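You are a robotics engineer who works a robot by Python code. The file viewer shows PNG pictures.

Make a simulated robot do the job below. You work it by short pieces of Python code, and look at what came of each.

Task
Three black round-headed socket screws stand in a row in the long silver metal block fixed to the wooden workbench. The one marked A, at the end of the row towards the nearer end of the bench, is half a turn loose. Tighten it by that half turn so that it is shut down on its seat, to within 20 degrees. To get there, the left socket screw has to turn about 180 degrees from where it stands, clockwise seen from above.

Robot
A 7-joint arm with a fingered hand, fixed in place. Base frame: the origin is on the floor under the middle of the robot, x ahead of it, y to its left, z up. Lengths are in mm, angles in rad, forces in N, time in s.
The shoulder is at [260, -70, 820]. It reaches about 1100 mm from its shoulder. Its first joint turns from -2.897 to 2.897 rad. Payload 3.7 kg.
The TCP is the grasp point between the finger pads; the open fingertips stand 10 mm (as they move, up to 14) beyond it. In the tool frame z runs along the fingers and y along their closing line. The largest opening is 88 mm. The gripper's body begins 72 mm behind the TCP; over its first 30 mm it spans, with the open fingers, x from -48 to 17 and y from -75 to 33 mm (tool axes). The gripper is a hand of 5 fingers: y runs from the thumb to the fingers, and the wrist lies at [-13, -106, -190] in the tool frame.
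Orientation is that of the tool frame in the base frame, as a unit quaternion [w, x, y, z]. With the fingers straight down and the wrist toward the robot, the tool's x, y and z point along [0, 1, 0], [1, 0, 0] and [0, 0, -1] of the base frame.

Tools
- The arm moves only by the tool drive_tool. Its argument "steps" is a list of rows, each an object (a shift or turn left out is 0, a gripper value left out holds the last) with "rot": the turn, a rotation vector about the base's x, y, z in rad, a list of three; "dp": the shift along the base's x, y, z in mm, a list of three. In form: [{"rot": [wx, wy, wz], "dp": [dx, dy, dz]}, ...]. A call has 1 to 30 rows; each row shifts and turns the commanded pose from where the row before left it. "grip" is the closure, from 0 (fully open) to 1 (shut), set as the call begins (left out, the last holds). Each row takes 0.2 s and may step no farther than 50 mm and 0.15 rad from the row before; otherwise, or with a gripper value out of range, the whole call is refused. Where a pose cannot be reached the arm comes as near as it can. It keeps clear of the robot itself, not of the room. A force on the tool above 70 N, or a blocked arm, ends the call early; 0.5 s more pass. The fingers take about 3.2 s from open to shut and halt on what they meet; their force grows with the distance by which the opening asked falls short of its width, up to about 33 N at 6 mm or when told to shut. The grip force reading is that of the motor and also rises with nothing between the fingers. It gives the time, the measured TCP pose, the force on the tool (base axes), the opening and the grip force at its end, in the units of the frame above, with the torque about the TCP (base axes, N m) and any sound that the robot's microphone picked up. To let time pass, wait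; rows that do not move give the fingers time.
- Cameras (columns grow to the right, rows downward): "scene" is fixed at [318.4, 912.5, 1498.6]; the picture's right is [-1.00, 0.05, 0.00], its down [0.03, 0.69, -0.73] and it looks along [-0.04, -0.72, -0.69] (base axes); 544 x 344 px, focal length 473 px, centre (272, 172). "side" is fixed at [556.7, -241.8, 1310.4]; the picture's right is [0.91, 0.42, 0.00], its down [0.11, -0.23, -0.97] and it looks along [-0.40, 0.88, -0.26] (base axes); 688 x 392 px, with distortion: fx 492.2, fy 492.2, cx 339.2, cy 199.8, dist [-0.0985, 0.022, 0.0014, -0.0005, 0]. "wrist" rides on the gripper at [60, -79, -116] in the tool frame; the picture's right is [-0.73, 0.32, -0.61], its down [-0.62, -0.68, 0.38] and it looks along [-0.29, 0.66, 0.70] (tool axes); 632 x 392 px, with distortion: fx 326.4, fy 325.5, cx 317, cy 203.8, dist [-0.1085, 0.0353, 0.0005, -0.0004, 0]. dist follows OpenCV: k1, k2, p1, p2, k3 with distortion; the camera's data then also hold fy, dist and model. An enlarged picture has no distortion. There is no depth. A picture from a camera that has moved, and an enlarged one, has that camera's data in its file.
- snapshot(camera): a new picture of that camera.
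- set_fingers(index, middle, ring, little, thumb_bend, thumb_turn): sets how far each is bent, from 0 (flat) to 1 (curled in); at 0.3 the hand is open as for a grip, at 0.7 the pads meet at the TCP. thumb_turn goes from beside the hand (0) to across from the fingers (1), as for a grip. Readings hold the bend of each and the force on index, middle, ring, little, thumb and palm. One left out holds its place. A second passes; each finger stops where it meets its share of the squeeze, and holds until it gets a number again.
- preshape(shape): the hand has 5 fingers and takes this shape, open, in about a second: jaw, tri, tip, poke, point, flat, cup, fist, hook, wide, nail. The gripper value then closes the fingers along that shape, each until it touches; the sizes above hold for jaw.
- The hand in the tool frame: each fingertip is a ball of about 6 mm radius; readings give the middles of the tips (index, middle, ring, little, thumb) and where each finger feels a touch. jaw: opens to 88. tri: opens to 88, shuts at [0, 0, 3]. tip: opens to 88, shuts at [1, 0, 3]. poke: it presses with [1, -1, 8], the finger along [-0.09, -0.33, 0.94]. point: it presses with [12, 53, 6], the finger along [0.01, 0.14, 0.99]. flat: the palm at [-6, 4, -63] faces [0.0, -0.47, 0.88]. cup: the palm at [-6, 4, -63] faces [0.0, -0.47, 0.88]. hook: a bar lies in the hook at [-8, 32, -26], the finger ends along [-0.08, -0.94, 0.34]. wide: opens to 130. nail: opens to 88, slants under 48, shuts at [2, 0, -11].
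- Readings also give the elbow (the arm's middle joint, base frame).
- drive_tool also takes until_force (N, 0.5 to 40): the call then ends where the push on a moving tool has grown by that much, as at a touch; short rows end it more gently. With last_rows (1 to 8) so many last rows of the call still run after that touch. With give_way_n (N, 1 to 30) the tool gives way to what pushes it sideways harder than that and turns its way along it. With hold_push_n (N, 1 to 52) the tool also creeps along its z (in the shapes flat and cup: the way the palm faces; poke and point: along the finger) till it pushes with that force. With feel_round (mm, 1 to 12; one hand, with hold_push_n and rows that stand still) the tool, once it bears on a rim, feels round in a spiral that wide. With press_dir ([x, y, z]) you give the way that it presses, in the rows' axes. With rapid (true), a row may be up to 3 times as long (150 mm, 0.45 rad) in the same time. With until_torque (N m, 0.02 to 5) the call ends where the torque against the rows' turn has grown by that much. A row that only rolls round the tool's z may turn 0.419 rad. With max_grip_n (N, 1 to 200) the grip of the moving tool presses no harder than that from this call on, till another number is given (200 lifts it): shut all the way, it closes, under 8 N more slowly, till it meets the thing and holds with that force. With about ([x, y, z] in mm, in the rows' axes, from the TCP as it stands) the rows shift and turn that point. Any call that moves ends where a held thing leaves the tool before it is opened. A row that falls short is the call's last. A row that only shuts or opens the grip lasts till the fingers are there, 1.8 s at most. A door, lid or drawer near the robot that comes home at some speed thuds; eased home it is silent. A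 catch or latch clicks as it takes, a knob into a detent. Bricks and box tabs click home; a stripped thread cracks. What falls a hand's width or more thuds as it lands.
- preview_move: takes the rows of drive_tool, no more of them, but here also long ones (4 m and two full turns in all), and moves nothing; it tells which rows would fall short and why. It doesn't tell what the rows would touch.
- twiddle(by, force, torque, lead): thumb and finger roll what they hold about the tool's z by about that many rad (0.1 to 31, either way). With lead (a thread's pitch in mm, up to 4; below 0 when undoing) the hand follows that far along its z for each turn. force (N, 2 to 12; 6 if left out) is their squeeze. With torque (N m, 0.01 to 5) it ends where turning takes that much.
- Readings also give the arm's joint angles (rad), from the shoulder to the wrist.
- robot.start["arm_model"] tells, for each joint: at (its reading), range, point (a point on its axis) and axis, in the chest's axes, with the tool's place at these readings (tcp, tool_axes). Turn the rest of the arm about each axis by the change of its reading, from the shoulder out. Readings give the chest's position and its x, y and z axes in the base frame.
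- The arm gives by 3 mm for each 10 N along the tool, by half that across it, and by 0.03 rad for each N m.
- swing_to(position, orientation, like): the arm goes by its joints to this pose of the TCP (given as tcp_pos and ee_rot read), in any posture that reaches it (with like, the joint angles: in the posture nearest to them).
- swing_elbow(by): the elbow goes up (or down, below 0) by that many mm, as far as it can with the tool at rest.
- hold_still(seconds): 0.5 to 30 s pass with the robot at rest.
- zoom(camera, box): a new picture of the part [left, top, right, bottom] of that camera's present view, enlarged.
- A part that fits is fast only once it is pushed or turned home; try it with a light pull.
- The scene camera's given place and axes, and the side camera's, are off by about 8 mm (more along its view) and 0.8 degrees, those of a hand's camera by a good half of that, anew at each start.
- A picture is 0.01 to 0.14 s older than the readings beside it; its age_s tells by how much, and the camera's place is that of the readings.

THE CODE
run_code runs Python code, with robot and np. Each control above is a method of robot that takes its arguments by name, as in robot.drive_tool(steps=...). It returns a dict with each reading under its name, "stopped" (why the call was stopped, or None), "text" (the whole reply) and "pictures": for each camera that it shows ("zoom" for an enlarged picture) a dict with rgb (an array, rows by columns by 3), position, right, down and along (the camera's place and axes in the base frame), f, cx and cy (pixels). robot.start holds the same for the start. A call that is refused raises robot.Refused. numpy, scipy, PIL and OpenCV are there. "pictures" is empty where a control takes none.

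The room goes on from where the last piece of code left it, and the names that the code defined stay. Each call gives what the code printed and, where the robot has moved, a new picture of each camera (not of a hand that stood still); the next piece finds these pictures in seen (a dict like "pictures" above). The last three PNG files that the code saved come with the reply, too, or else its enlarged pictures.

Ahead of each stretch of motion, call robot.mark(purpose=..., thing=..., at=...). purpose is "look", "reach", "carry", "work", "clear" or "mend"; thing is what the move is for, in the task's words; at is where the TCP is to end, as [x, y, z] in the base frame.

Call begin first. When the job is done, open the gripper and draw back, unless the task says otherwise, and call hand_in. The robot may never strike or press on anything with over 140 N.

Request:
begin()

```text
The code runs in /workdir/runs/start0.
clock: 0.0
tcp_pos: [422.9, 238.8, 1107.1]
ee_rot: [0.0, 0.707, 0.707, -0.001]
force: [0.4, -0.3, -0.8]
ft_torque: [0.01, 0.0, 0.01]
grip_width: 87.7
gripper_force: 0.0
shape: jaw
bend: [0.3, 0.3, 0.3, 0.3, 0.3, 0.97]
finger forces: [0.1, 0.1, 0.0, 0.1, 0.0, 0.1]
fingertips: [[4.8, 49.6, 1.8], [-8.7, 49.6, 1.9], [-22.8, 50.6, 0.2], [-36.2, 47.9, -16.1], [0.0, -50.1, 1.5]]
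joint angles: [0.065, -0.667, 0.745, 1.951, 0.047, 1.18, 0.675]
elbow: [-2.0, -24.7, 1202.5]
chest position: [259.7, 0.3, 818.8]
chest axes: [[1.0, 0.0, -0.0005], [0.0, 1.0, -0.0001], [0.0005, 0.0001, 1.0]]
at 0 s; pictures: scene, wrist, side
```

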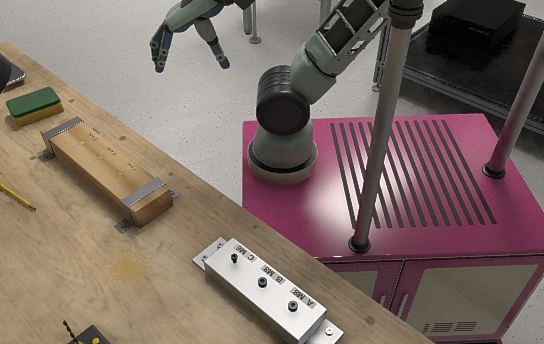

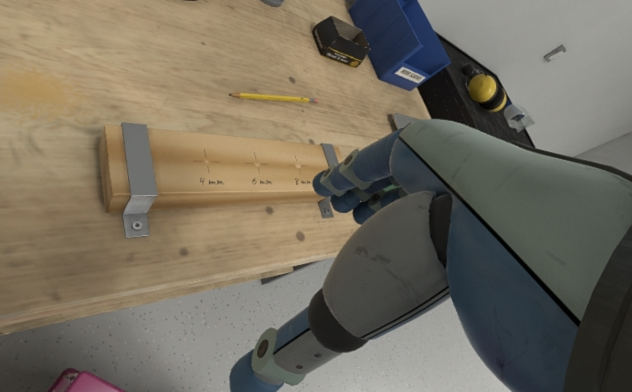

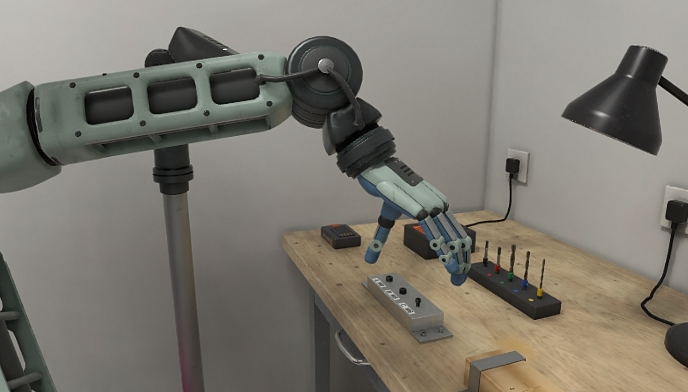

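```python
from PIL import Image
print(robot.start.keys())
print(robot.start['arm_model'])
for k,v in robot.start['pictures'].items():
    print(k,{a:b for a,b in v.items() if a!='rgb'})
def Z(cam,box,name):
    r=robot.zoom(camera=cam,box=box)
    p=r['pictures']['zoom']
    Image.fromarray(p['rgb']).save(name)
    print(name,p['rgb'].shape,{a:b for a,b in p.items() if a!='rgb'})
    return p
z1=Z('scene',[180,220,360,344],'z1.png')
z2=Z('side',[300,200,600,370],'z2.png')
z3=Z('side',[350,255,470,345],'z3.png')
```

```text
dict_keys(['stopped', 'text', 'clock', 'tcp_pos', 'ee_rot', 'force', 'ft_torque', 'grip_width', 'gripper_force', 'shape', 'bend', 'finger forces', 'fingertips', 'joint angles', 'elbow', 'chest position', 'chest axes', 'pictures', 'arm_model'])
{'at': [0.06458, -0.66689, 0.74508, 1.95093, 0.04695, 1.18072, 0.67614], 'range': [[-2.86234, 2.86234], [-1.46608, 2.05949], [-2.56563, 2.56563], [0.03491, 2.56563], [-2.86234, 2.86234], [-2.00713, 2.00713], [-3.00197, 3.00197]], 'point': [[-0.3, -70.1, -159.5], [-0.4, -70.1, 0.5], [-86.8, -64.5, 110.4], [-262.5, -24.7, 385.8], [-170.4, 63.3, 440.8], [55.9, 226.1, 477.7], [98.1, 226.2, 421.8]], 'axis': [[0.0005, 0.0001, -1.0], [0.0646, 0.9979, 0.0001], [-0.6176, 0.0398, 0.7854], [-0.484, 0.768, -0.4195], [0.8048, 0.5789, 0.1312], [-0.4996, 0.78, -0.3769], [0.6025, 0.0002, -0.7981]], 'slides': [False, False, False, False, False, False, False], 'tcp': [162.0, 238.8, 288.0], 'tool_axes': [[-0.0001, 1.0, 0.0001], [1.0, 0.0001, 0.0008], [0.0008, 0.0001, -1.0]]}
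scene {'position': array([ 318.4,  912.5, 1498.6]), 'right': array([-0.9988,  0.0486,  0.    ]), 'down': array([ 0.0334,  0.687 , -0.7259]), 'along': array([-0.0353, -0.725 , -0.6878]), 'f': 472.6, 'cx': 272.0, 'cy': 172.0, 'age_s': 0.028}
wrist {'position': array([ 344.1,  298.3, 1224.3]), 'right': array([ 0.3237, -0.7261,  0.6066]), 'down': array([-0.6812, -0.6238, -0.3832]), 'along': array([ 0.6567, -0.2892, -0.6965]), 'f': 326.4, 'cx': 317.0, 'cy': 203.8, 'fy': 325.5, 'dist': array([-0.1085,  0.0353,  0.0005, -0.0004,  0.    ]), 'model': 'radial', 'age_s': 0.031}
side {'position': array([ 556.7, -241.8, 1310.4]), 'right': array([0.9084, 0.418 , 0.    ]), 'down': array([ 0.1067, -0.2319, -0.9669]), 'along': array([-0.4042,  0.8783, -0.2553]), 'f': 492.2, 'cx': 339.2, 'cy': 199.8, 'fy': 492.2, 'dist': array([-0.0985,  0.022 ,  0.0014, -0.0005,  0.    ]), 'model': 'radial', 'age_s': 0.044}
z1.png (344, 544, 3) {'position': array([ 318.4,  912.5, 1498.6]), 'right': array([-0.9988,  0.0486,  0.    ]), 'down': array([ 0.0334,  0.687 , -0.7259]), 'along': array([-0.0353, -0.725 , -0.6878]), 'f': 1311.0, 'cx': 277.5, 'cy': -133.2, 'age_s': 0.028}
z2.png (389, 688, 3) {'position': array([ 556.7, -241.8, 1310.4]), 'right': array([0.9084, 0.418 , 0.    ]), 'down': array([ 0.1067, -0.2319, -0.9669]), 'along': array([-0.4042,  0.8783, -0.2553]), 'f': 1082.7, 'cx': 89.2, 'cy': -0.1, 'age_s': 0.044}
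z3.png (389, 688, 3) {'position': array([ 556.7, -241.8, 1310.4]), 'right': array([0.9084, 0.418 , 0.    ]), 'down': array([ 0.1067, -0.2319, -0.9669]), 'along': array([-0.4042,  0.8783, -0.2553]), 'f': 2077.4, 'cx': 40.7, 'cy': -233.3, 'age_s': 0.044}
at 0 s; pictures: z1.png, z2.png, z3.png
```

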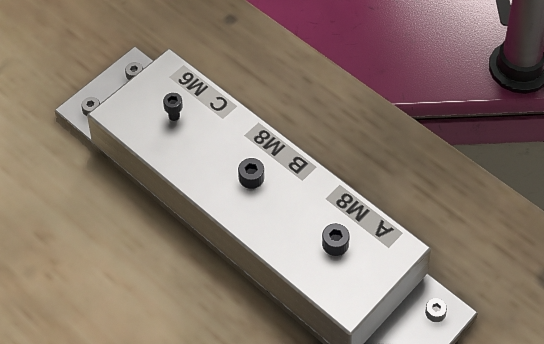

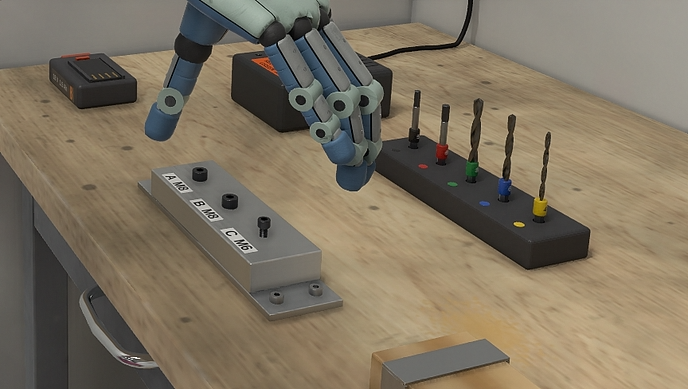

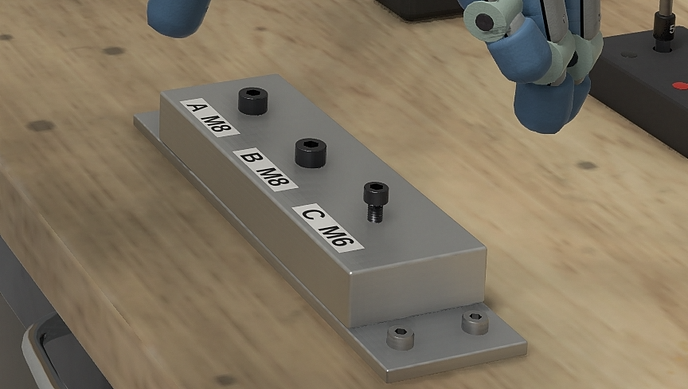

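```python
z4=Z('scene',[263,287,323,325],'z4.png')
z5=Z('side',[365,265,415,293],'z5.png')
z6=Z('side',[440,220,600,330],'z6.png')
```

```text
z4.png (344, 544, 3) {'position': array([ 318.4,  912.5, 1498.6]), 'right': array([-0.9988,  0.0486,  0.    ]), 'down': array([ 0.0334,  0.687 , -0.7259]), 'along': array([-0.0353, -0.725 , -0.6878]), 'f': 4278.0, 'cx': 81.9, 'cy': -1041.1, 'age_s': 0.028}
z5.png (389, 688, 3) {'position': array([ 556.7, -241.8, 1310.4]), 'right': array([0.9084, 0.418 , 0.    ]), 'down': array([ 0.1067, -0.2319, -0.9669]), 'along': array([-0.4042,  0.8783, -0.2553]), 'f': 6719.5, 'cx': -352.5, 'cy': -890.8, 'age_s': 0.044}
z6.png (389, 688, 3) {'position': array([ 556.7, -241.8, 1310.4]), 'right': array([0.9084, 0.418 , 0.    ]), 'down': array([ 0.1067, -0.2319, -0.9669]), 'along': array([-0.4042,  0.8783, -0.2553]), 'f': 1675.1, 'cx': -287.9, 'cy': -69.1, 'age_s': 0.044}
at 0 s; pictures: z4.png, z5.png, z6.png
```

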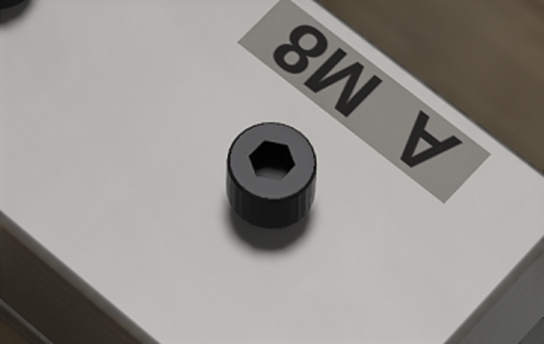

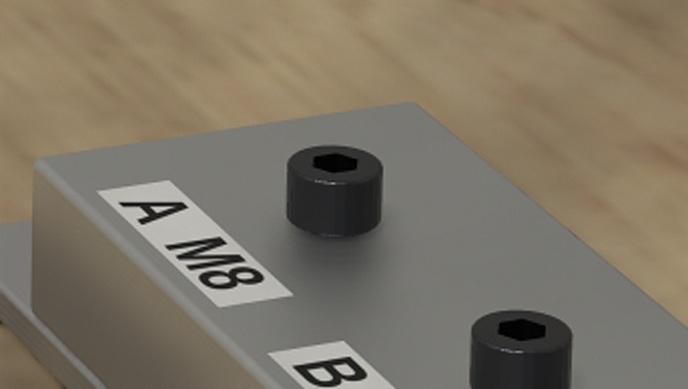

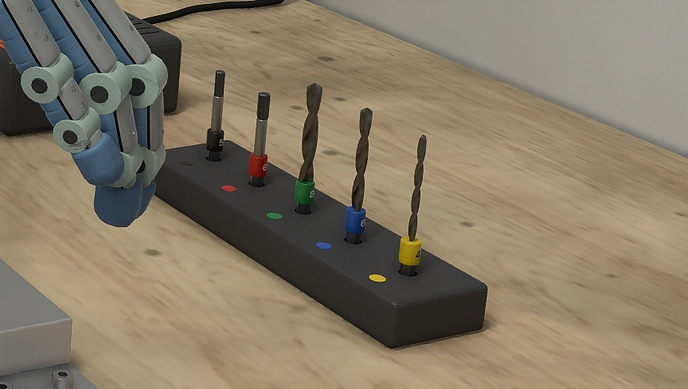

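```python
import cv2
from scipy.spatial.transform import Rotation as Rot
def ray(p,u,v):
    if 'dist' in p:
        K=np.array([[p['f'],0,p['cx']],[0,p.get('fy',p['f']),p['cy']],[0,0,1.]])
        x,y=cv2.undistortPoints(np.array([[[u,v]]],float),K,np.array(p['dist']))[0,0]
    else:
        x=(u-p['cx'])/p['f'];y=(v-p['cy'])/p['f']
    d=x*np.array(p['right'])+y*np.array(p['down'])+np.array(p['along'])
    return np.array(p['position']),d/np.linalg.norm(d)
def tri(rs):
    A=np.zeros((3,3));b=np.zeros(3)
    for o,d in rs:
        M=np.eye(3)-np.outer(d,d);A+=M;b+=M@o
    X=np.linalg.solve(A,b)
    return X,[np.linalg.norm(np.cross(X-o,d)) for o,d in rs]
def proj(p,X):
    d=np.array(X)-p['position']
    x=d@p['right']/(d@p['along']);y=d@p['down']/(d@p['along'])
    if 'dist' in p:
        k1,k2,p1,p2,k3=p['dist'];r2=x*x+y*y;s=1+k1*r2+k2*r2*r2
        x,y=x*s+2*p1*x*y+p2*(r2+2*x*x),y*s+p1*(r2+2*y*y)+2*p2*x*y
    return np.array([p['cx']+p['f']*x,p['cy']+p.get('fy',p['f'])*y])
def onz(p,u,v,z):
    o,d=ray(p,u,v);return o+d*(z-o[2])/d[2]
def Rq(q): return Rot.from_quat([q[1],q[2],q[3],q[0]]).as_matrix()
np.set_printoptions(precision=3,suppress=True)
print('A',tri([ray(z4,272,160),ray(z5,335,162)]))
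print('B',tri([ray(z1,251,169),ray(z3,310.5,145)]))
print('C',tri([ray(z1,172.5,101),ray(z3,376,187)]))
print('foot1',tri([ray(z1,133.5,68),ray(z3,400.5,332)]))
print('foot2',tri([ray(z1,90,103.5),ray(z3,475,317)]))
print('cornerC near',tri([ray(z1,168,50),ray(z3,351,271)]))
print('cornerC far',tri([ray(z1,89,116),ray(z3,486,247)]))
print('cornerA near',tri([ray(z1,431,247),ray(z3,160,92)]))
print('cornerA far',tri([ray(z1,352,334),ray(z3,277,74)]))
s=robot.start
R0=Rq(s['ee_rot']);T0=np.array(s['tcp_pos'])
za=robot.zoom(camera='scene',box=[135,0,255,80])['pictures']['zoom']
zb=robot.zoom(camera='side',box=[350,210,490,295])['pictures']['zoom']
for p,n in((za,'za.png'),(zb,'zb.png'),(s['pictures']['wrist'],'zc.png')):
    im=p['rgb'].copy()
    for t in s['fingertips']:
        X=T0+R0@np.array(t);uv=proj(p,X);r=6*p['f']/((X-p['position'])@p['along'])
        cv2.circle(im,tuple(int(round(a)) for a in uv),int(r),(255,0,0),1)
    Image.fromarray(im).save(n)
```

```text
A (array([278.602, 578.459, 933.766]), [np.float64(4.891733360738307), np.float64(4.891733360738298)])
B (array([318.066, 538.329, 932.653]), [np.float64(4.732571423180065), np.float64(4.732571423180044)])
C (array([357.543, 498.725, 938.855]), [np.float64(4.602069380397924), np.float64(4.602069380397942)])
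foot1 (array([381.984, 450.27 , 905.916]), [np.float64(4.740051865508612), np.float64(4.740051865508588)])
foot2 (array([405.042, 473.159, 905.579]), [np.float64(4.481184320597068), np.float64(4.481184320597024)])
cornerC near (array([361.191, 453.734, 924.983]), [np.float64(4.5807397402052805), np.float64(4.580739740205372)])
cornerC far (array([402.874, 495.014, 924.038]), [np.float64(4.79193190478307), np.float64(4.791931904782946)])
cornerA near (array([232.359, 582.091, 924.366]), [np.float64(5.209688237162658), np.float64(5.209688237162616)])
cornerA far (array([274.616, 624.23 , 923.94 ]), [np.float64(5.01995324311928), np.float64(5.019953243119242)])
at 0 s; pictures: za.png, zb.png, zc.png
```

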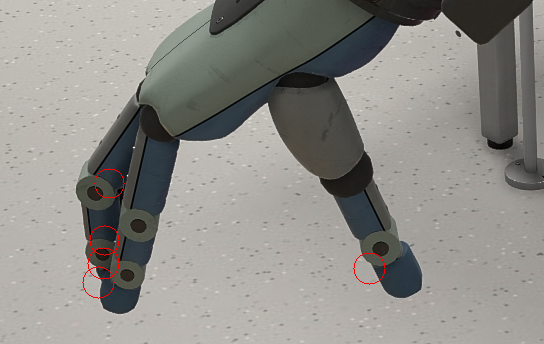

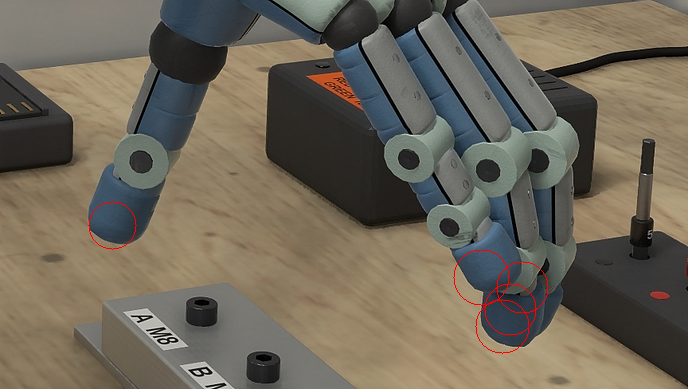

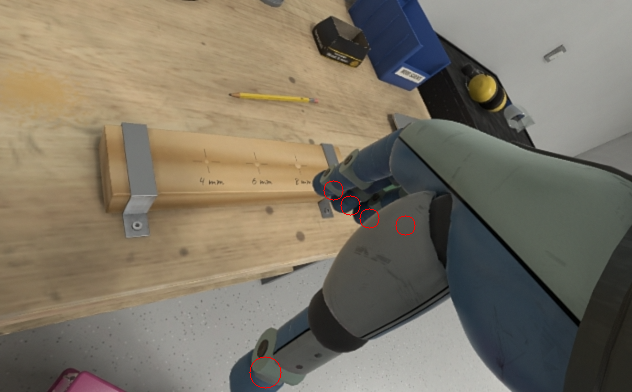

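```python
tgt=np.array([279,578,995.])
d=tgt-T0
print(robot.preview_move(steps=[{'dp':d.tolist(),'rot':[0,0,0.25]},{'dp':[0,0,-62]}])['text'])
robot.mark(purpose='reach',thing='socket screw A',at=[279,578,934])
r=robot.preshape(shape='tip')
print(r['text'])
```

```text
every row is in reach
fingertips at the last pose, as now bent (base frame): [[325.0, 595.0, 931.0], [329.0, 582.0, 930.0], [333.0, 568.0, 933.0], [334.0, 555.0, 949.0], [230.0, 566.0, 932.0]]
clock: 0.9
tcp_pos: [422.9, 238.8, 1107.1]
ee_rot: [0.0, 0.707, 0.707, -0.001]
force: [0.4, -0.3, 0.1]
ft_torque: [-0.03, 0.0, 0.01]
grip_width: 88.3
gripper_force: 0.2
shape: tip
bend: [0.31, 0.9, 0.92, 0.93, 0.33, 0.97]
finger forces: [0.0, 0.1, 0.1, 0.0, 0.0, 0.1]
fingertips: [[-0.9, 48.7, 2.5], [-7.9, -1.8, -35.9], [-20.8, -6.8, -42.3], [-31.3, -8.4, -46.5], [0.0, -50.1, 1.5]]
joint angles: [0.065, -0.667, 0.745, 1.951, 0.047, 1.182, 0.675]
elbow: [-1.4, -27.2, 1205.6]
chest position: [259.7, 0.3, 818.8]
chest axes: [[1.0, 0.0, -0.0005], [0.0, 1.0, -0.0001], [0.0005, 0.0001, 1.0]]
at 1 s; pictures: scene, wrist, side
```

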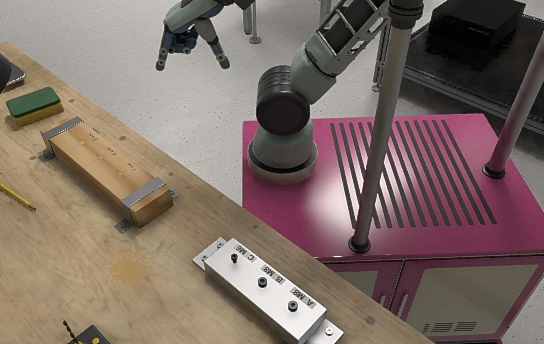

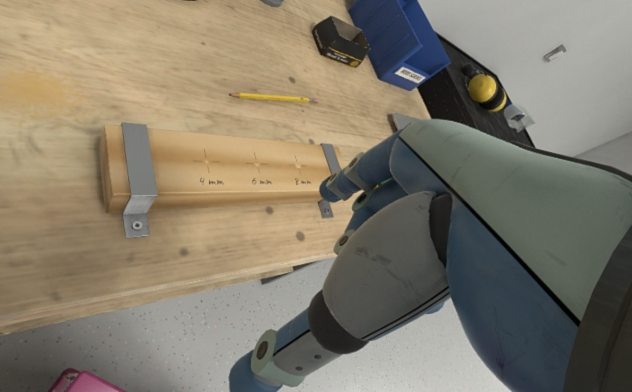

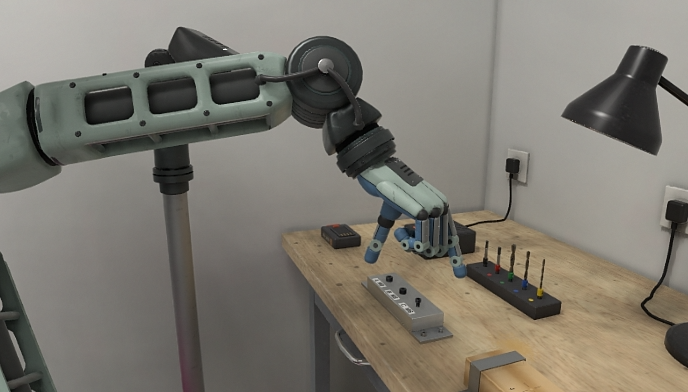

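```python
P1=dict(seen); r1=r
za1=robot.zoom(camera='scene',box=[135,0,255,80])['pictures']['zoom']
zb1=robot.zoom(camera='side',box=[350,210,490,295])['pictures']['zoom']
a=Z('scene',[230,0,544,270],'z1.png')
b=Z('side',[0,0,400,392],'z2.png')
c=Z('side',[100,10,300,210],'z3.png')
sc=seen['scene'];sd=seen['side']
print('collar',tri([ray(sc,405,14),ray(sd,173,180)]))
for z in (560,600,660):
    print(z,onz(sc,360,245,z),onz(sc,494,172,z),onz(sc,281,165,z))
```

```text
z1.png (344, 544, 3) {'position': array([ 318.4,  912.5, 1498.6]), 'right': array([-0.999,  0.049,  0.   ]), 'down': array([ 0.033,  0.687, -0.726]), 'along': array([-0.035, -0.725, -0.688]), 'f': 602.1, 'cx': 197.5, 'cy': 219.1, 'age_s': 0.031}
z2.png (389, 688, 3) {'position': array([ 556.7, -241.8, 1310.4]), 'right': array([0.908, 0.418, 0.   ]), 'down': array([ 0.107, -0.232, -0.967]), 'along': array([-0.404,  0.878, -0.255]), 'f': 459.2, 'cx': 355.0, 'cy': 198.8, 'age_s': 0.047}
z3.png (389, 688, 3) {'position': array([ 556.7, -241.8, 1310.4]), 'right': array([0.908, 0.418, 0.   ]), 'down': array([ 0.107, -0.232, -0.967]), 'along': array([-0.404,  0.878, -0.255]), 'f': 920.7, 'cx': 613.0, 'cy': 369.4, 'age_s': 0.047}
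collar (array([  87.01 ,  240.772, 1175.225]), [np.float64(5.928995783338565), np.float64(5.928995783338243)])
560 [ 64.812 196.947 560.   ] [-370.032  -45.711  560.   ] [ 242.409 -105.4    560.   ]
600 [ 75.619 227.441 600.   ] [-340.693   -4.875  600.   ] [245.647 -62.02  600.   ]
660 [ 91.83  273.183 660.   ] [-296.685   56.379  660.   ] [250.505   3.049 660.   ]
at 1 s; pictures: z1.png, z2.png, z3.png
```

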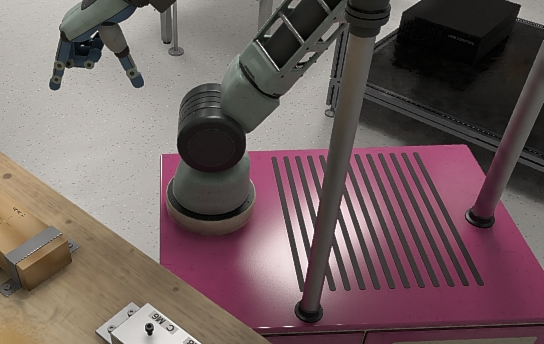

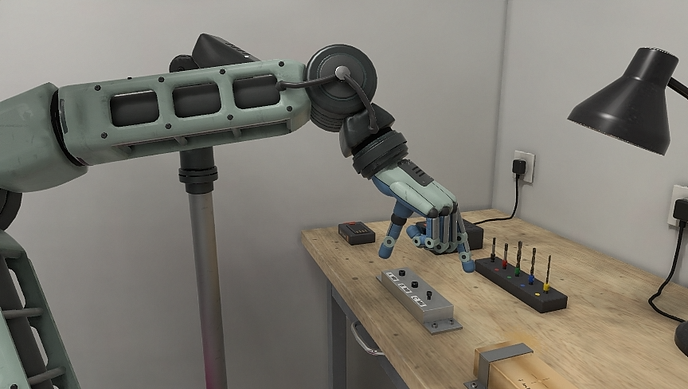

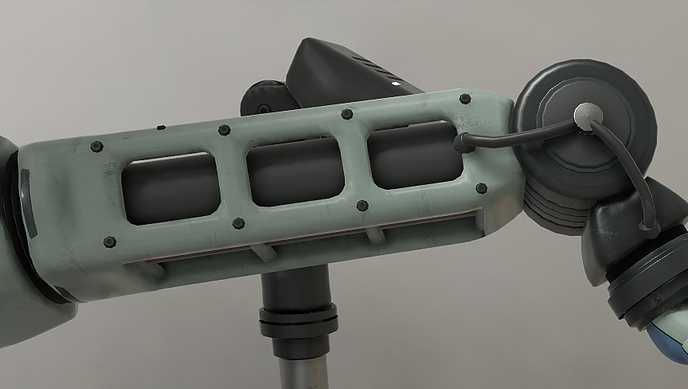

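```python
from scipy.optimize import least_squares
am=s['arm_model'];CP=np.array(s['chest position']);CA=np.array(s['chest axes']).T
def fk(q):
    R=np.eye(3);t=np.zeros(3);pts=[]
    for i in range(7):
        p=np.array(am['point'][i]);a=np.array(am['axis'][i]);a=a/np.linalg.norm(a)
        pts.append(R@p+t)
        Ri=Rot.from_rotvec(a*(q[i]-am['at'][i])).as_matrix()
        t=R@(p-Ri@p)+t;R=R@Ri
    tcp=R@np.array(am['tcp'])+t;Rt=R@np.array(am['tool_axes']).T
    return CP+CA@tcp,CA@Rt,np.array([CP+CA@p for p in pts])
Rbase=np.array([[0,1,0],[1,0,0],[0,0,-1.]])
def Ryaw(a): return Rot.from_rotvec([0,0,a]).as_matrix()@Rbase
q0=np.array(r1['joint angles'])
print(fk(q0))
def ik(P,R,ex,qi):
    def f(q):
        t,Rt,pts=fk(q)
        return np.r_[t-P,300*Rot.from_matrix(Rt@R.T).as_rotvec(),0.3*(pts[3][0]-ex)]
    rg=np.array(am['range'])
    o=least_squares(f,qi,bounds=(rg[:,0],rg[:,1]));return o.x,o.cost
def segd(a,b,c,d):
    u=np.linspace(0,1,40)[:,None];A=a+(b-a)*u;B=c+(d-c)*u
    return np.min(np.linalg.norm(A[:,None]-B[None],axis=2))
mast=(np.array([87,241,620.]),np.array([87,241,1330.]))
head=(np.array([100,241,1345.]),np.array([205,241,1290.]))
def clr(q):
    t,R,p=fk(q)
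    return [round(min(segd(p[i],p[i+1],*o) for i in range(1,6))) for o in (mast,head)]
print(clr(q0))
for yaw in (0.5,0.785):
  for ex in (100,200,270,330,380):
    q,c=ik(np.array([279,578,990.]),Ryaw(yaw),ex,q0)
    print(yaw,ex,q,round(c,3),fk(q)[2][3],[clr(q0+(q-q0)*u) for u in (0.25,.5,.75,1)])
    print('    ',[fk(q0+(q-q0)*u)[0].round() for u in (0.25,.5,.75)])
```

```text
(array([ 421.763,  238.825, 1106.57 ]), array([[-0.   ,  1.   , -0.001],
       [ 1.   ,  0.   , -0.001],
       [-0.001, -0.001, -1.   ]]), array([[ 259.32 ,  -69.816,  659.307],
       [ 259.3  ,  -69.8  ,  819.307],
       [ 172.946,  -64.152,  929.24 ],
       [  -2.629,  -24.251, 1204.706],
       [  89.541,   63.707, 1259.657],
       [ 315.94 ,  226.394, 1296.443],
       [ 358.058,  226.414, 1240.481]]))
[145, 77]
0.5 100 [ 0.699 -0.498  2.037  1.539 -0.1    0.976  1.021] 0.0 [ 100.     112.826 1219.911] [[85, 31], [46, 71], [30, 91], [31, 92]]
     [array([ 411.,  337., 1082.]), array([ 385.,  429., 1046.]), array([ 341.,  511., 1011.])]
0.5 200 [ 1.025 -0.345  2.566  1.541 -0.444  1.034  1.274] 19.286 [ 179.609  105.163 1246.213] [[81, 48], [60, 76], [74, 68], [92, 46]]
     [array([ 424.,  345., 1054.]), array([404., 439., 999.]), array([354., 518., 970.])]
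0.5 270 [ 1.026 -0.337  2.566  1.55  -0.444  1.026  1.272] 361.671 [ 181.697  102.355 1247.736] [[82, 48], [63, 74], [76, 66], [95, 43]]
     [array([ 425.,  344., 1053.]), array([405., 438., 998.]), array([356., 516., 969.])]
0.5 330 [ 1.028 -0.33   2.566  1.557 -0.443  1.02   1.27 ] 995.677 [ 183.486   99.884 1249.041] [[82, 48], [64, 73], [79, 64], [97, 41]]
     [array([ 426.,  344., 1052.]), array([407., 437., 997.]), array([358., 515., 969.])]
0.5 380 [ 1.029 -0.324  2.566  1.564 -0.443  1.014  1.268] 1764.131 [ 184.978   97.777 1250.127] [[83, 48], [66, 72], [81, 63], [99, 40]]
     [array([ 426.,  344., 1051.]), array([408., 436., 996.]), array([359., 514., 969.])]
0.785 100 [ 0.639 -0.476  1.944  1.611  0.07   0.811  0.65 ] 0.0 [ 100.      96.974 1226.765] [[92, 32], [58, 63], [42, 83], [40, 84]]
     [array([ 413.,  337., 1079.]), array([ 388.,  430., 1043.]), array([ 343.,  511., 1009.])]
0.785 200 [ 1.034 -0.291  2.566  1.612 -0.391  0.852  0.998] 2.146 [ 193.197   85.772 1255.93 ] [[88, 49], [75, 68], [92, 57], [109, 36]]
     [array([ 432.,  346., 1047.]), array([414., 440., 989.]), array([361., 519., 962.])]
0.785 270 [ 1.036 -0.283  2.566  1.621 -0.39   0.844  0.995] 258.984 [ 195.266   82.809 1257.282] [[89, 49], [77, 67], [95, 56], [112, 35]]
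     [array([ 433.,  345., 1046.]), array([415., 439., 987.]), array([363., 518., 961.])]
0.785 330 [ 1.037 -0.276  2.566  1.628 -0.39   0.838  0.992] 819.763 [ 197.038   80.208 1258.434] [[89, 50], [79, 66], [97, 55], [114, 35]]
     [array([ 433.,  345., 1045.]), array([416., 438., 986.]), array([364., 516., 961.])]
0.785 380 [ 1.038 -0.27   2.566  1.635 -0.39   0.832  0.991] 1527.273 [ 198.513   77.997 1259.39 ] [[90, 50], [80, 66], [99, 54], [116, 34]]
     [array([ 434.,  344., 1045.]), array([417., 437., 986.]), array([366., 515., 960.])]
at 1 s; pictures: none, as the robot has not moved
```

```python
for yaw in (0.5,0.785):
  for ex in (150,200,270,330,380):
    q,c=ik(np.array([279,578,990.]),Ryaw(yaw),ex,np.array([-1.5,0.3,0,1.6,0,1,0.6]))
    print(yaw,ex,q,round(c,3),fk(q)[2][3],[clr(q0+(q-q0)*u) for u in (0.1,0.25,.5,.75,1)])
    print('    ',[fk(q0+(q-q0)*u)[0].round() for u in (0.25,.5,.75)])
print(robot.preview_move(steps=[{'dp':d.tolist(),'rot':[0,0,0.7]},{'dp':[0,0,-62]}]))
```

```text
0.5 150 [-2.27   0.393 -0.8    1.539 -0.326  1.007  1.189] 0.0 [ 150.     106.889 1238.861] [[199, 124], [263, 180], [301, 200], [231, 119], [69, 61]]
     [array([ 455.,  255., 1153.]), array([ 484.,  351., 1113.]), array([ 428.,  481., 1035.])]
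0.5 200 [-1.98   0.324 -0.388  1.539 -0.526  1.063  1.333] 0.0 [ 200.     106.395 1248.998] [[188, 111], [238, 153], [272, 169], [229, 113], [107, 38]]
     [array([ 443.,  261., 1150.]), array([ 462.,  348., 1127.]), array([ 413.,  473., 1060.])]
0.5 270 [-1.441  0.318  0.32   1.539 -0.774  1.178  1.499] 0.0 [ 270.     113.937 1249.803] [[172, 93], [202, 113], [226, 119], [211, 94], [158, 55]]
     [array([ 432.,  276., 1133.]), array([ 434.,  357., 1121.]), array([ 391.,  469., 1071.])]
0.5 330 [-1.081  0.401  0.831  1.539 -0.968  1.306  1.614] 0.0 [ 330.     128.353 1237.565] [[164, 83], [185, 91], [205, 93], [209, 91], [198, 99]]
     [array([ 429.,  287., 1114.]), array([ 422.,  368., 1099.]), array([ 378.,  473., 1058.])]
0.5 380 [-0.909  0.517  1.144  1.539 -1.127  1.44   1.692] 0.0 [ 380.     147.228 1216.212] [[161, 79], [180, 82], [203, 88], [218, 103], [228, 141]]
     [array([ 428.,  292., 1099.]), array([ 417.,  374., 1079.]), array([ 370.,  476., 1043.])]
0.785 150 [-2.347  0.364 -0.916  1.611 -0.189  0.819  0.847] 0.0 [ 150.     88.74 1246.05] [[201, 126], [269, 186], [309, 208], [239, 128], [78, 55]]
     [array([ 456.,  256., 1152.]), array([ 485.,  355., 1109.]), array([ 428.,  485., 1029.])]
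0.785 200 [-2.057  0.283 -0.509  1.611 -0.422  0.86   1.021] 0.0 [ 200.      85.974 1256.816] [[190, 114], [243, 159], [281, 178], [237, 122], [114, 34]]
     [array([ 445.,  261., 1151.]), array([ 465.,  350., 1126.]), array([ 415.,  475., 1057.])]
0.785 270 [-1.433  0.263  0.273  1.611 -0.705  0.96   1.22 ] 0.0 [ 270.      90.228 1259.169] [[172, 94], [203, 114], [228, 121], [214, 97], [162, 56]]
     [array([ 435.,  277., 1133.]), array([ 437.,  359., 1120.]), array([ 392.,  471., 1071.])]
0.785 330 [-1.011  0.342  0.836  1.611 -0.915  1.079  1.353] 0.0 [ 330.     101.488 1249.268] [[163, 83], [184, 90], [204, 93], [208, 90], [199, 97]]
     [array([ 433.,  289., 1111.]), array([ 427.,  373., 1095.]), array([ 379.,  477., 1055.])]
0.785 380 [-0.825  0.452  1.15   1.611 -1.078  1.203  1.441] 0.0 [ 380.     117.109 1231.255] [[160, 79], [179, 82], [202, 88], [216, 101], [225, 133]]
     [array([ 434.,  294., 1096.]), array([ 423.,  379., 1073.]), array([ 374.,  480., 1038.])]
{'stopped': None, 'text': 'every row is in reach\nfingertips at the last pose, as now bent (base frame): [[316.0, 610.0, 931.0], [282.0, 570.0, 969.0], [288.0, 558.0, 975.0], [293.0, 549.0, 981.0], [240.0, 546.0, 932.0]]', 'every row is in reach': '', 'fingertips at the last pose, as now bent (base frame)': [[316.0, 610.0, 931.0], [282.0, 570.0, 969.0], [288.0, 558.0, 975.0], [293.0, 549.0, 981.0], [240.0, 546.0, 932.0]], 'pictures': {}}
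at 1 s; pictures: scene, wrist, side
```

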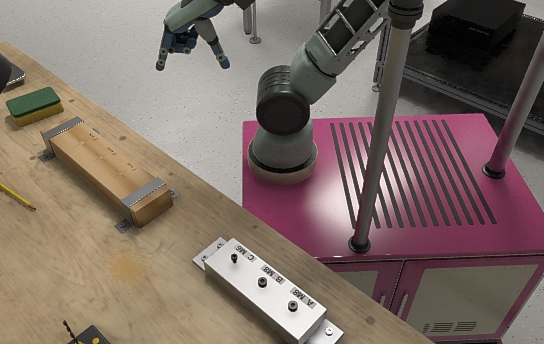

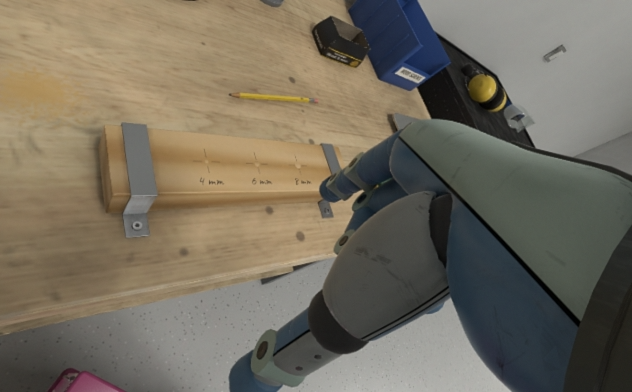

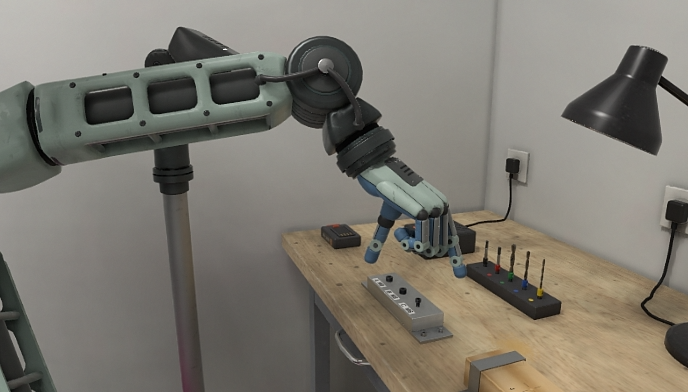

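```python
yaw=0.7
P=np.array([279,578,1000.])
q,c=ik(P,Ryaw(yaw),340,np.array([-1.5,0.3,0,1.6,0,1,0.6]))
x,y,z,w=Rot.from_matrix(Ryaw(yaw)).as_quat()
robot.mark(purpose='reach',thing='socket screw A',at=P.tolist())
r2=robot.swing_to(position=P.tolist(),orientation=[w,x,y,z],like=q.tolist())
print(r2['text'])
```

```text
clock: 4.7
tcp_pos: [279.1, 578.7, 997.6]
ee_rot: [0.001, 0.421, 0.907, 0.001]
force: [0.1, 0.0, 0.5]
ft_torque: [0.01, 0.01, 0.0]
grip_width: 88.3
gripper_force: 0.0
shape: tip
bend: [0.31, 0.93, 0.95, 0.96, 0.3, 0.97]
finger forces: [0.1, 0.0, 0.0, 0.1, 0.1, 0.1]
fingertips: [[-0.9, 48.7, 2.5], [-7.2, -3.1, -39.0], [-20.4, -5.6, -46.6], [-29.7, -6.3, -52.2], [0.0, -50.1, 1.5]]
joint angles: [-0.991, 0.372, 0.902, 1.576, -0.96, 1.182, 1.44]
elbow: [339.9, 111.6, 1244.0]
chest position: [259.9, 0.7, 818.8]
chest axes: [[1.0, 0.0001, -0.0008], [-0.0001, 1.0, -0.0006], [0.0008, 0.0006, 1.0]]
at 5 s; pictures: scene, wrist, side
```

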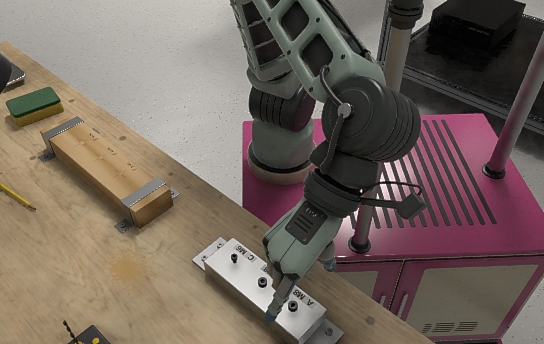

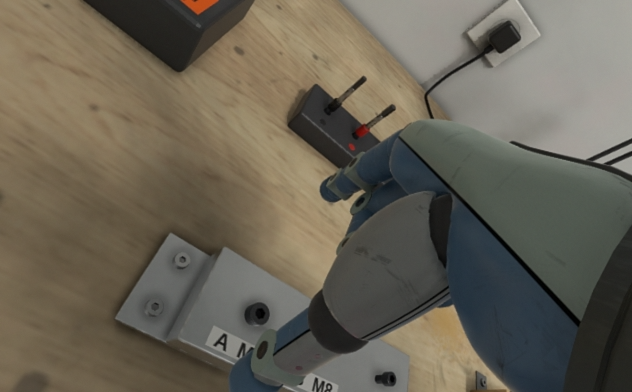

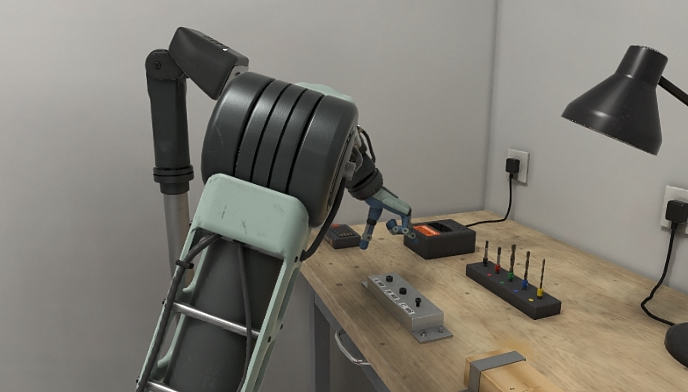

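```python
P2=dict(seen)
def tips(r):
    R=Rq(r['ee_rot']);return [np.array(r['tcp_pos'])+R@np.array(r['fingertips'][i]) for i in (0,4)]
def ZO(cam,box,name,r,draw=True):
    p=robot.zoom(camera=cam,box=box)['pictures']['zoom']
    im=cv2.resize(p['rgb'],None,fx=2,fy=2,interpolation=cv2.INTER_CUBIC)
    im=(255*(im/255.)**0.7).astype(np.uint8)
    if draw:
      for X in tips(r):
        uv=proj(p,X)*2;rad=12*p['f']/((X-p['position'])@p['along'])
        cv2.circle(im,tuple(int(round(a)) for a in uv),int(rad),(255,0,0),1);print(name,uv,rad)
    Image.fromarray(im).save(name);return p
s2=ZO('scene',[235,250,375,338],'z1.png',r2)
d2=ZO('side',[325,222,465,302],'z2.png',r2)
w2=ZO('wrist',[90,160,450,392],'z3.png',r2)
```

```text
z1.png [201.859 415.529] 38.93334876540255
z1.png [644.594  58.262] 35.89454809602415
z2.png [850.854 204.284] 30.643120020169764
z2.png [369.375 246.272] 31.489372812161985
z3.png [857.655 128.623] 33.17612769048959
z3.png [616.809 689.792] 51.55540595480792
at 5 s; pictures: z1.png, z2.png, z3.png
```

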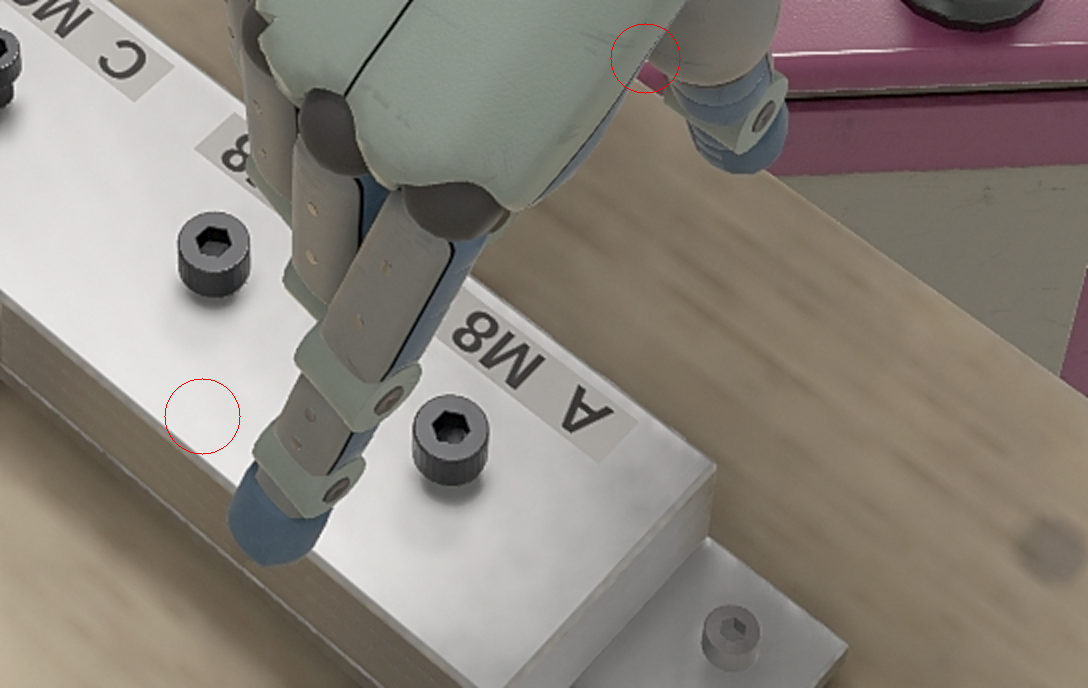

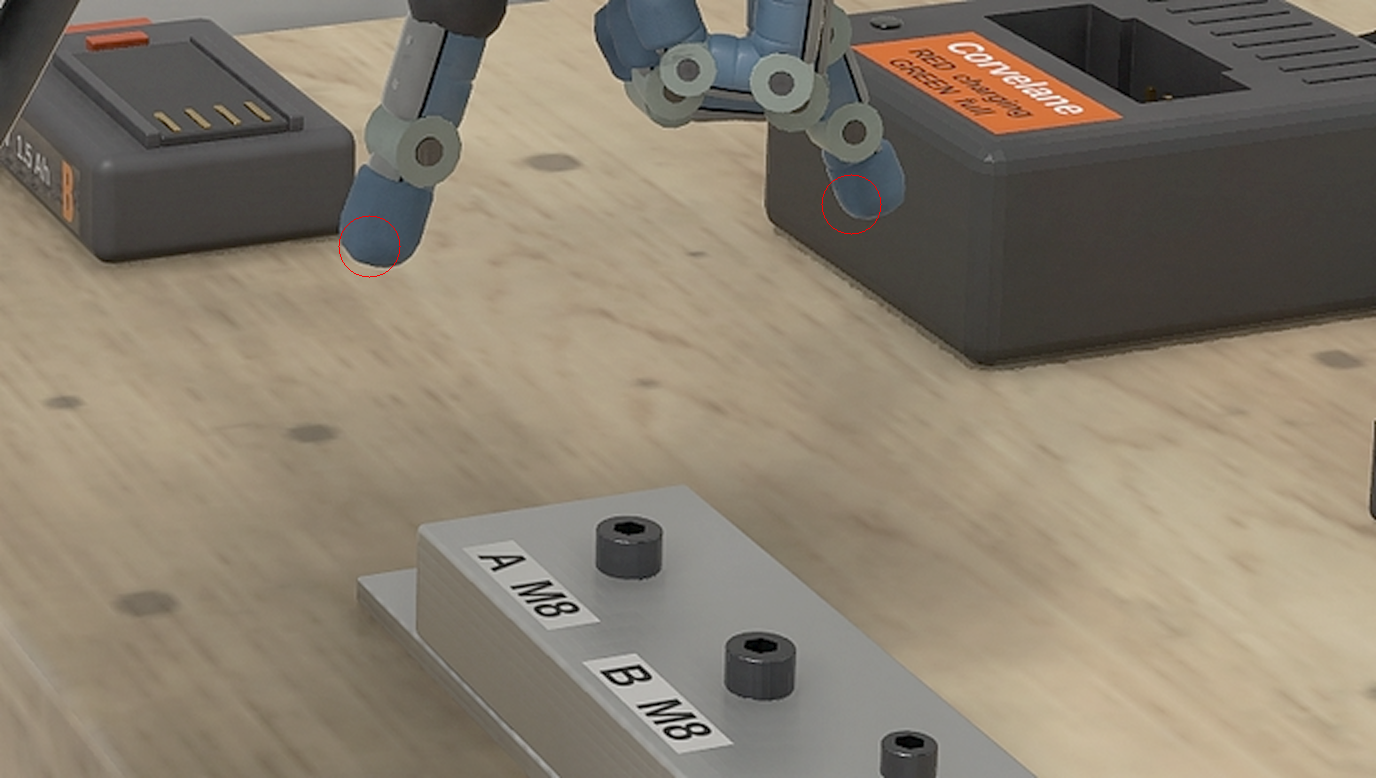

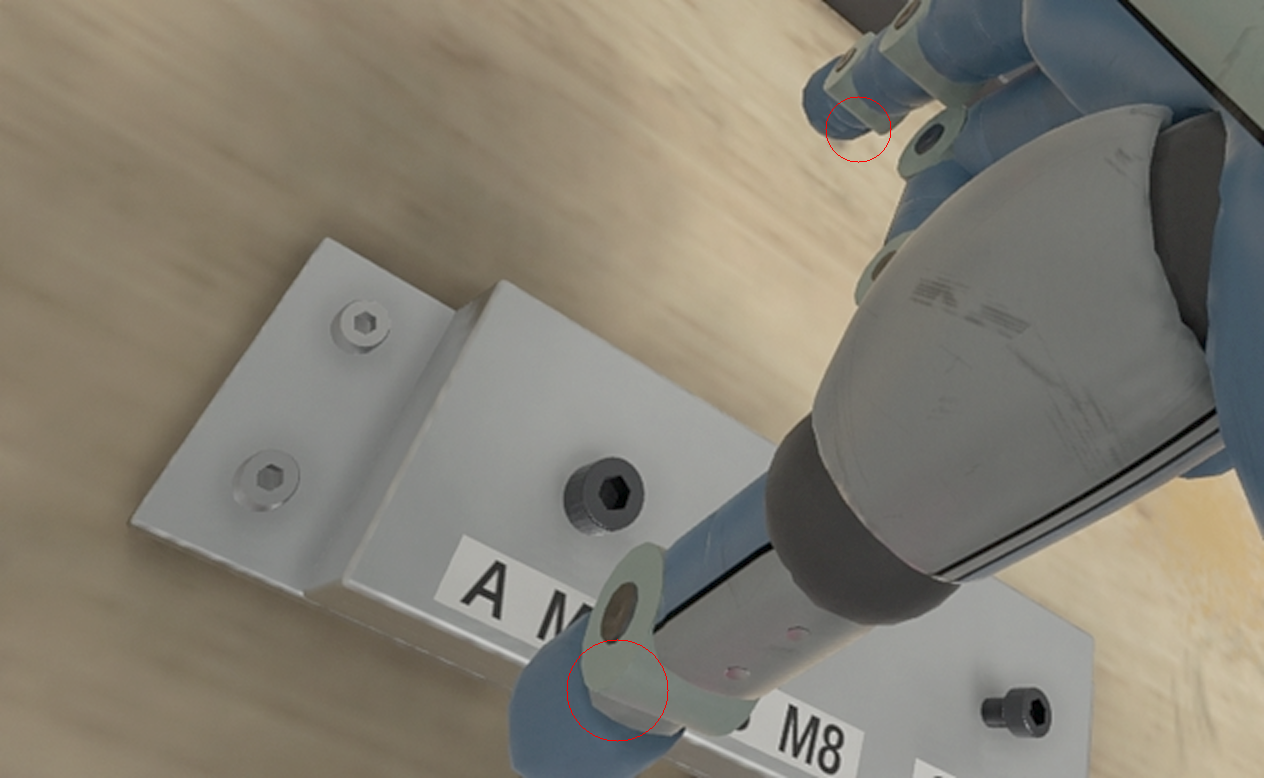

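```python
s2b=ZO('scene',[0,105,205,240],'z1.png',r2,False)
d2b=ZO('side',[400,235,600,392],'z2.png',r2,False)
w0=s['pictures']['wrist']
im=(w0['rgb'].astype(float)+P1['wrist']['rgb'])/2
im=cv2.resize(im[60:270,80:380].astype(np.uint8),None,fx=4,fy=4,interpolation=cv2.INTER_CUBIC)
Image.fromarray(im).save('z3.png')
```

```text
at 5 s; pictures: z1.png, z2.png, z3.png
```

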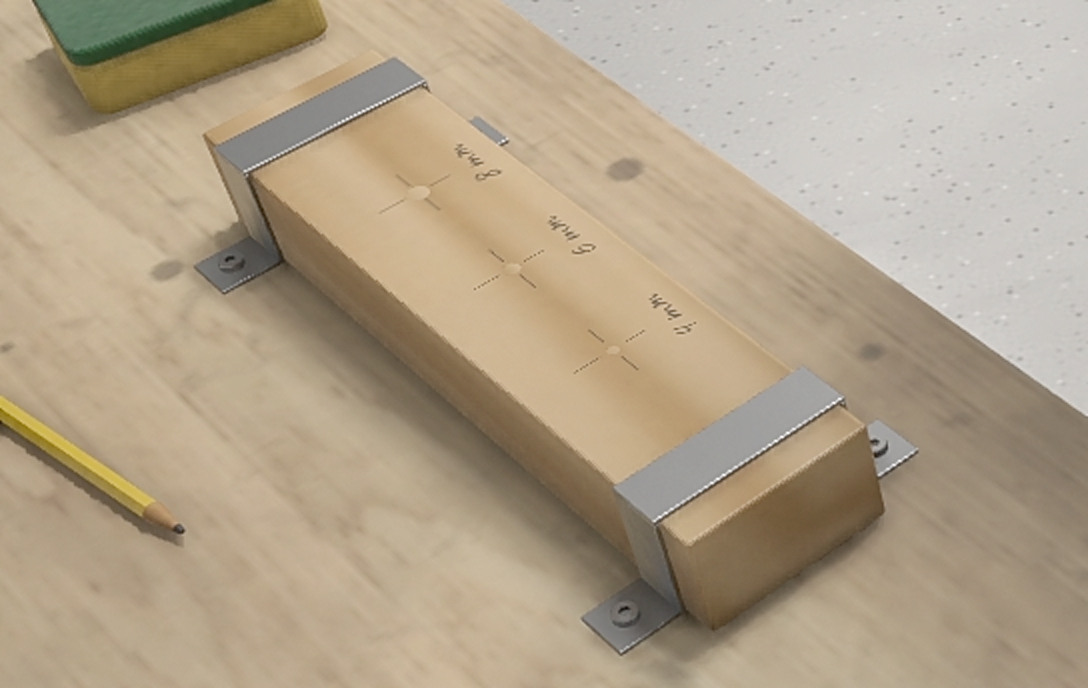

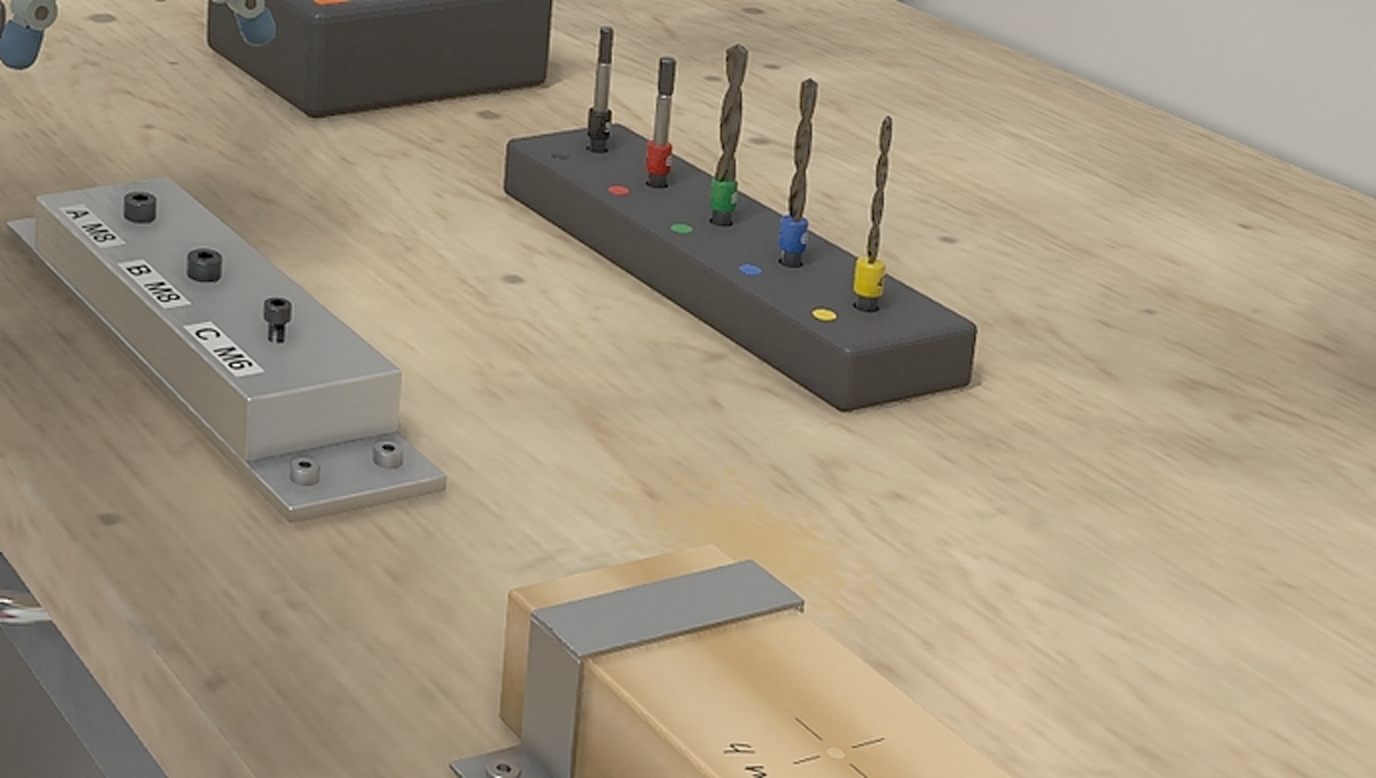

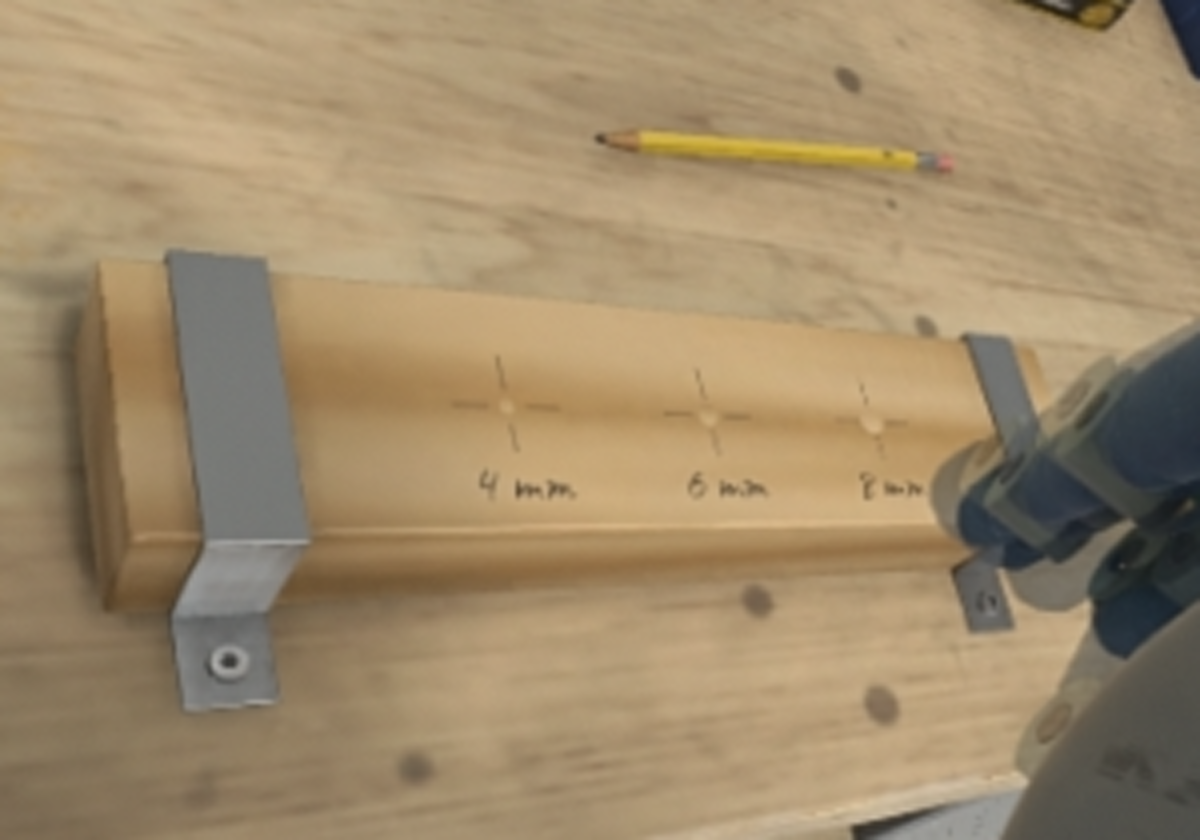

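```python
w2b=ZO('wrist',[150,0,450,190],'z1.png',r2,False)
w2c=ZO('wrist',[217,289,297,339],'z2.png',r2,False)
d2c=ZO('side',[365,265,415,293],'z3.png',r2,False)
```

```text
at 5 s; pictures: z1.png, z2.png, z3.png
```

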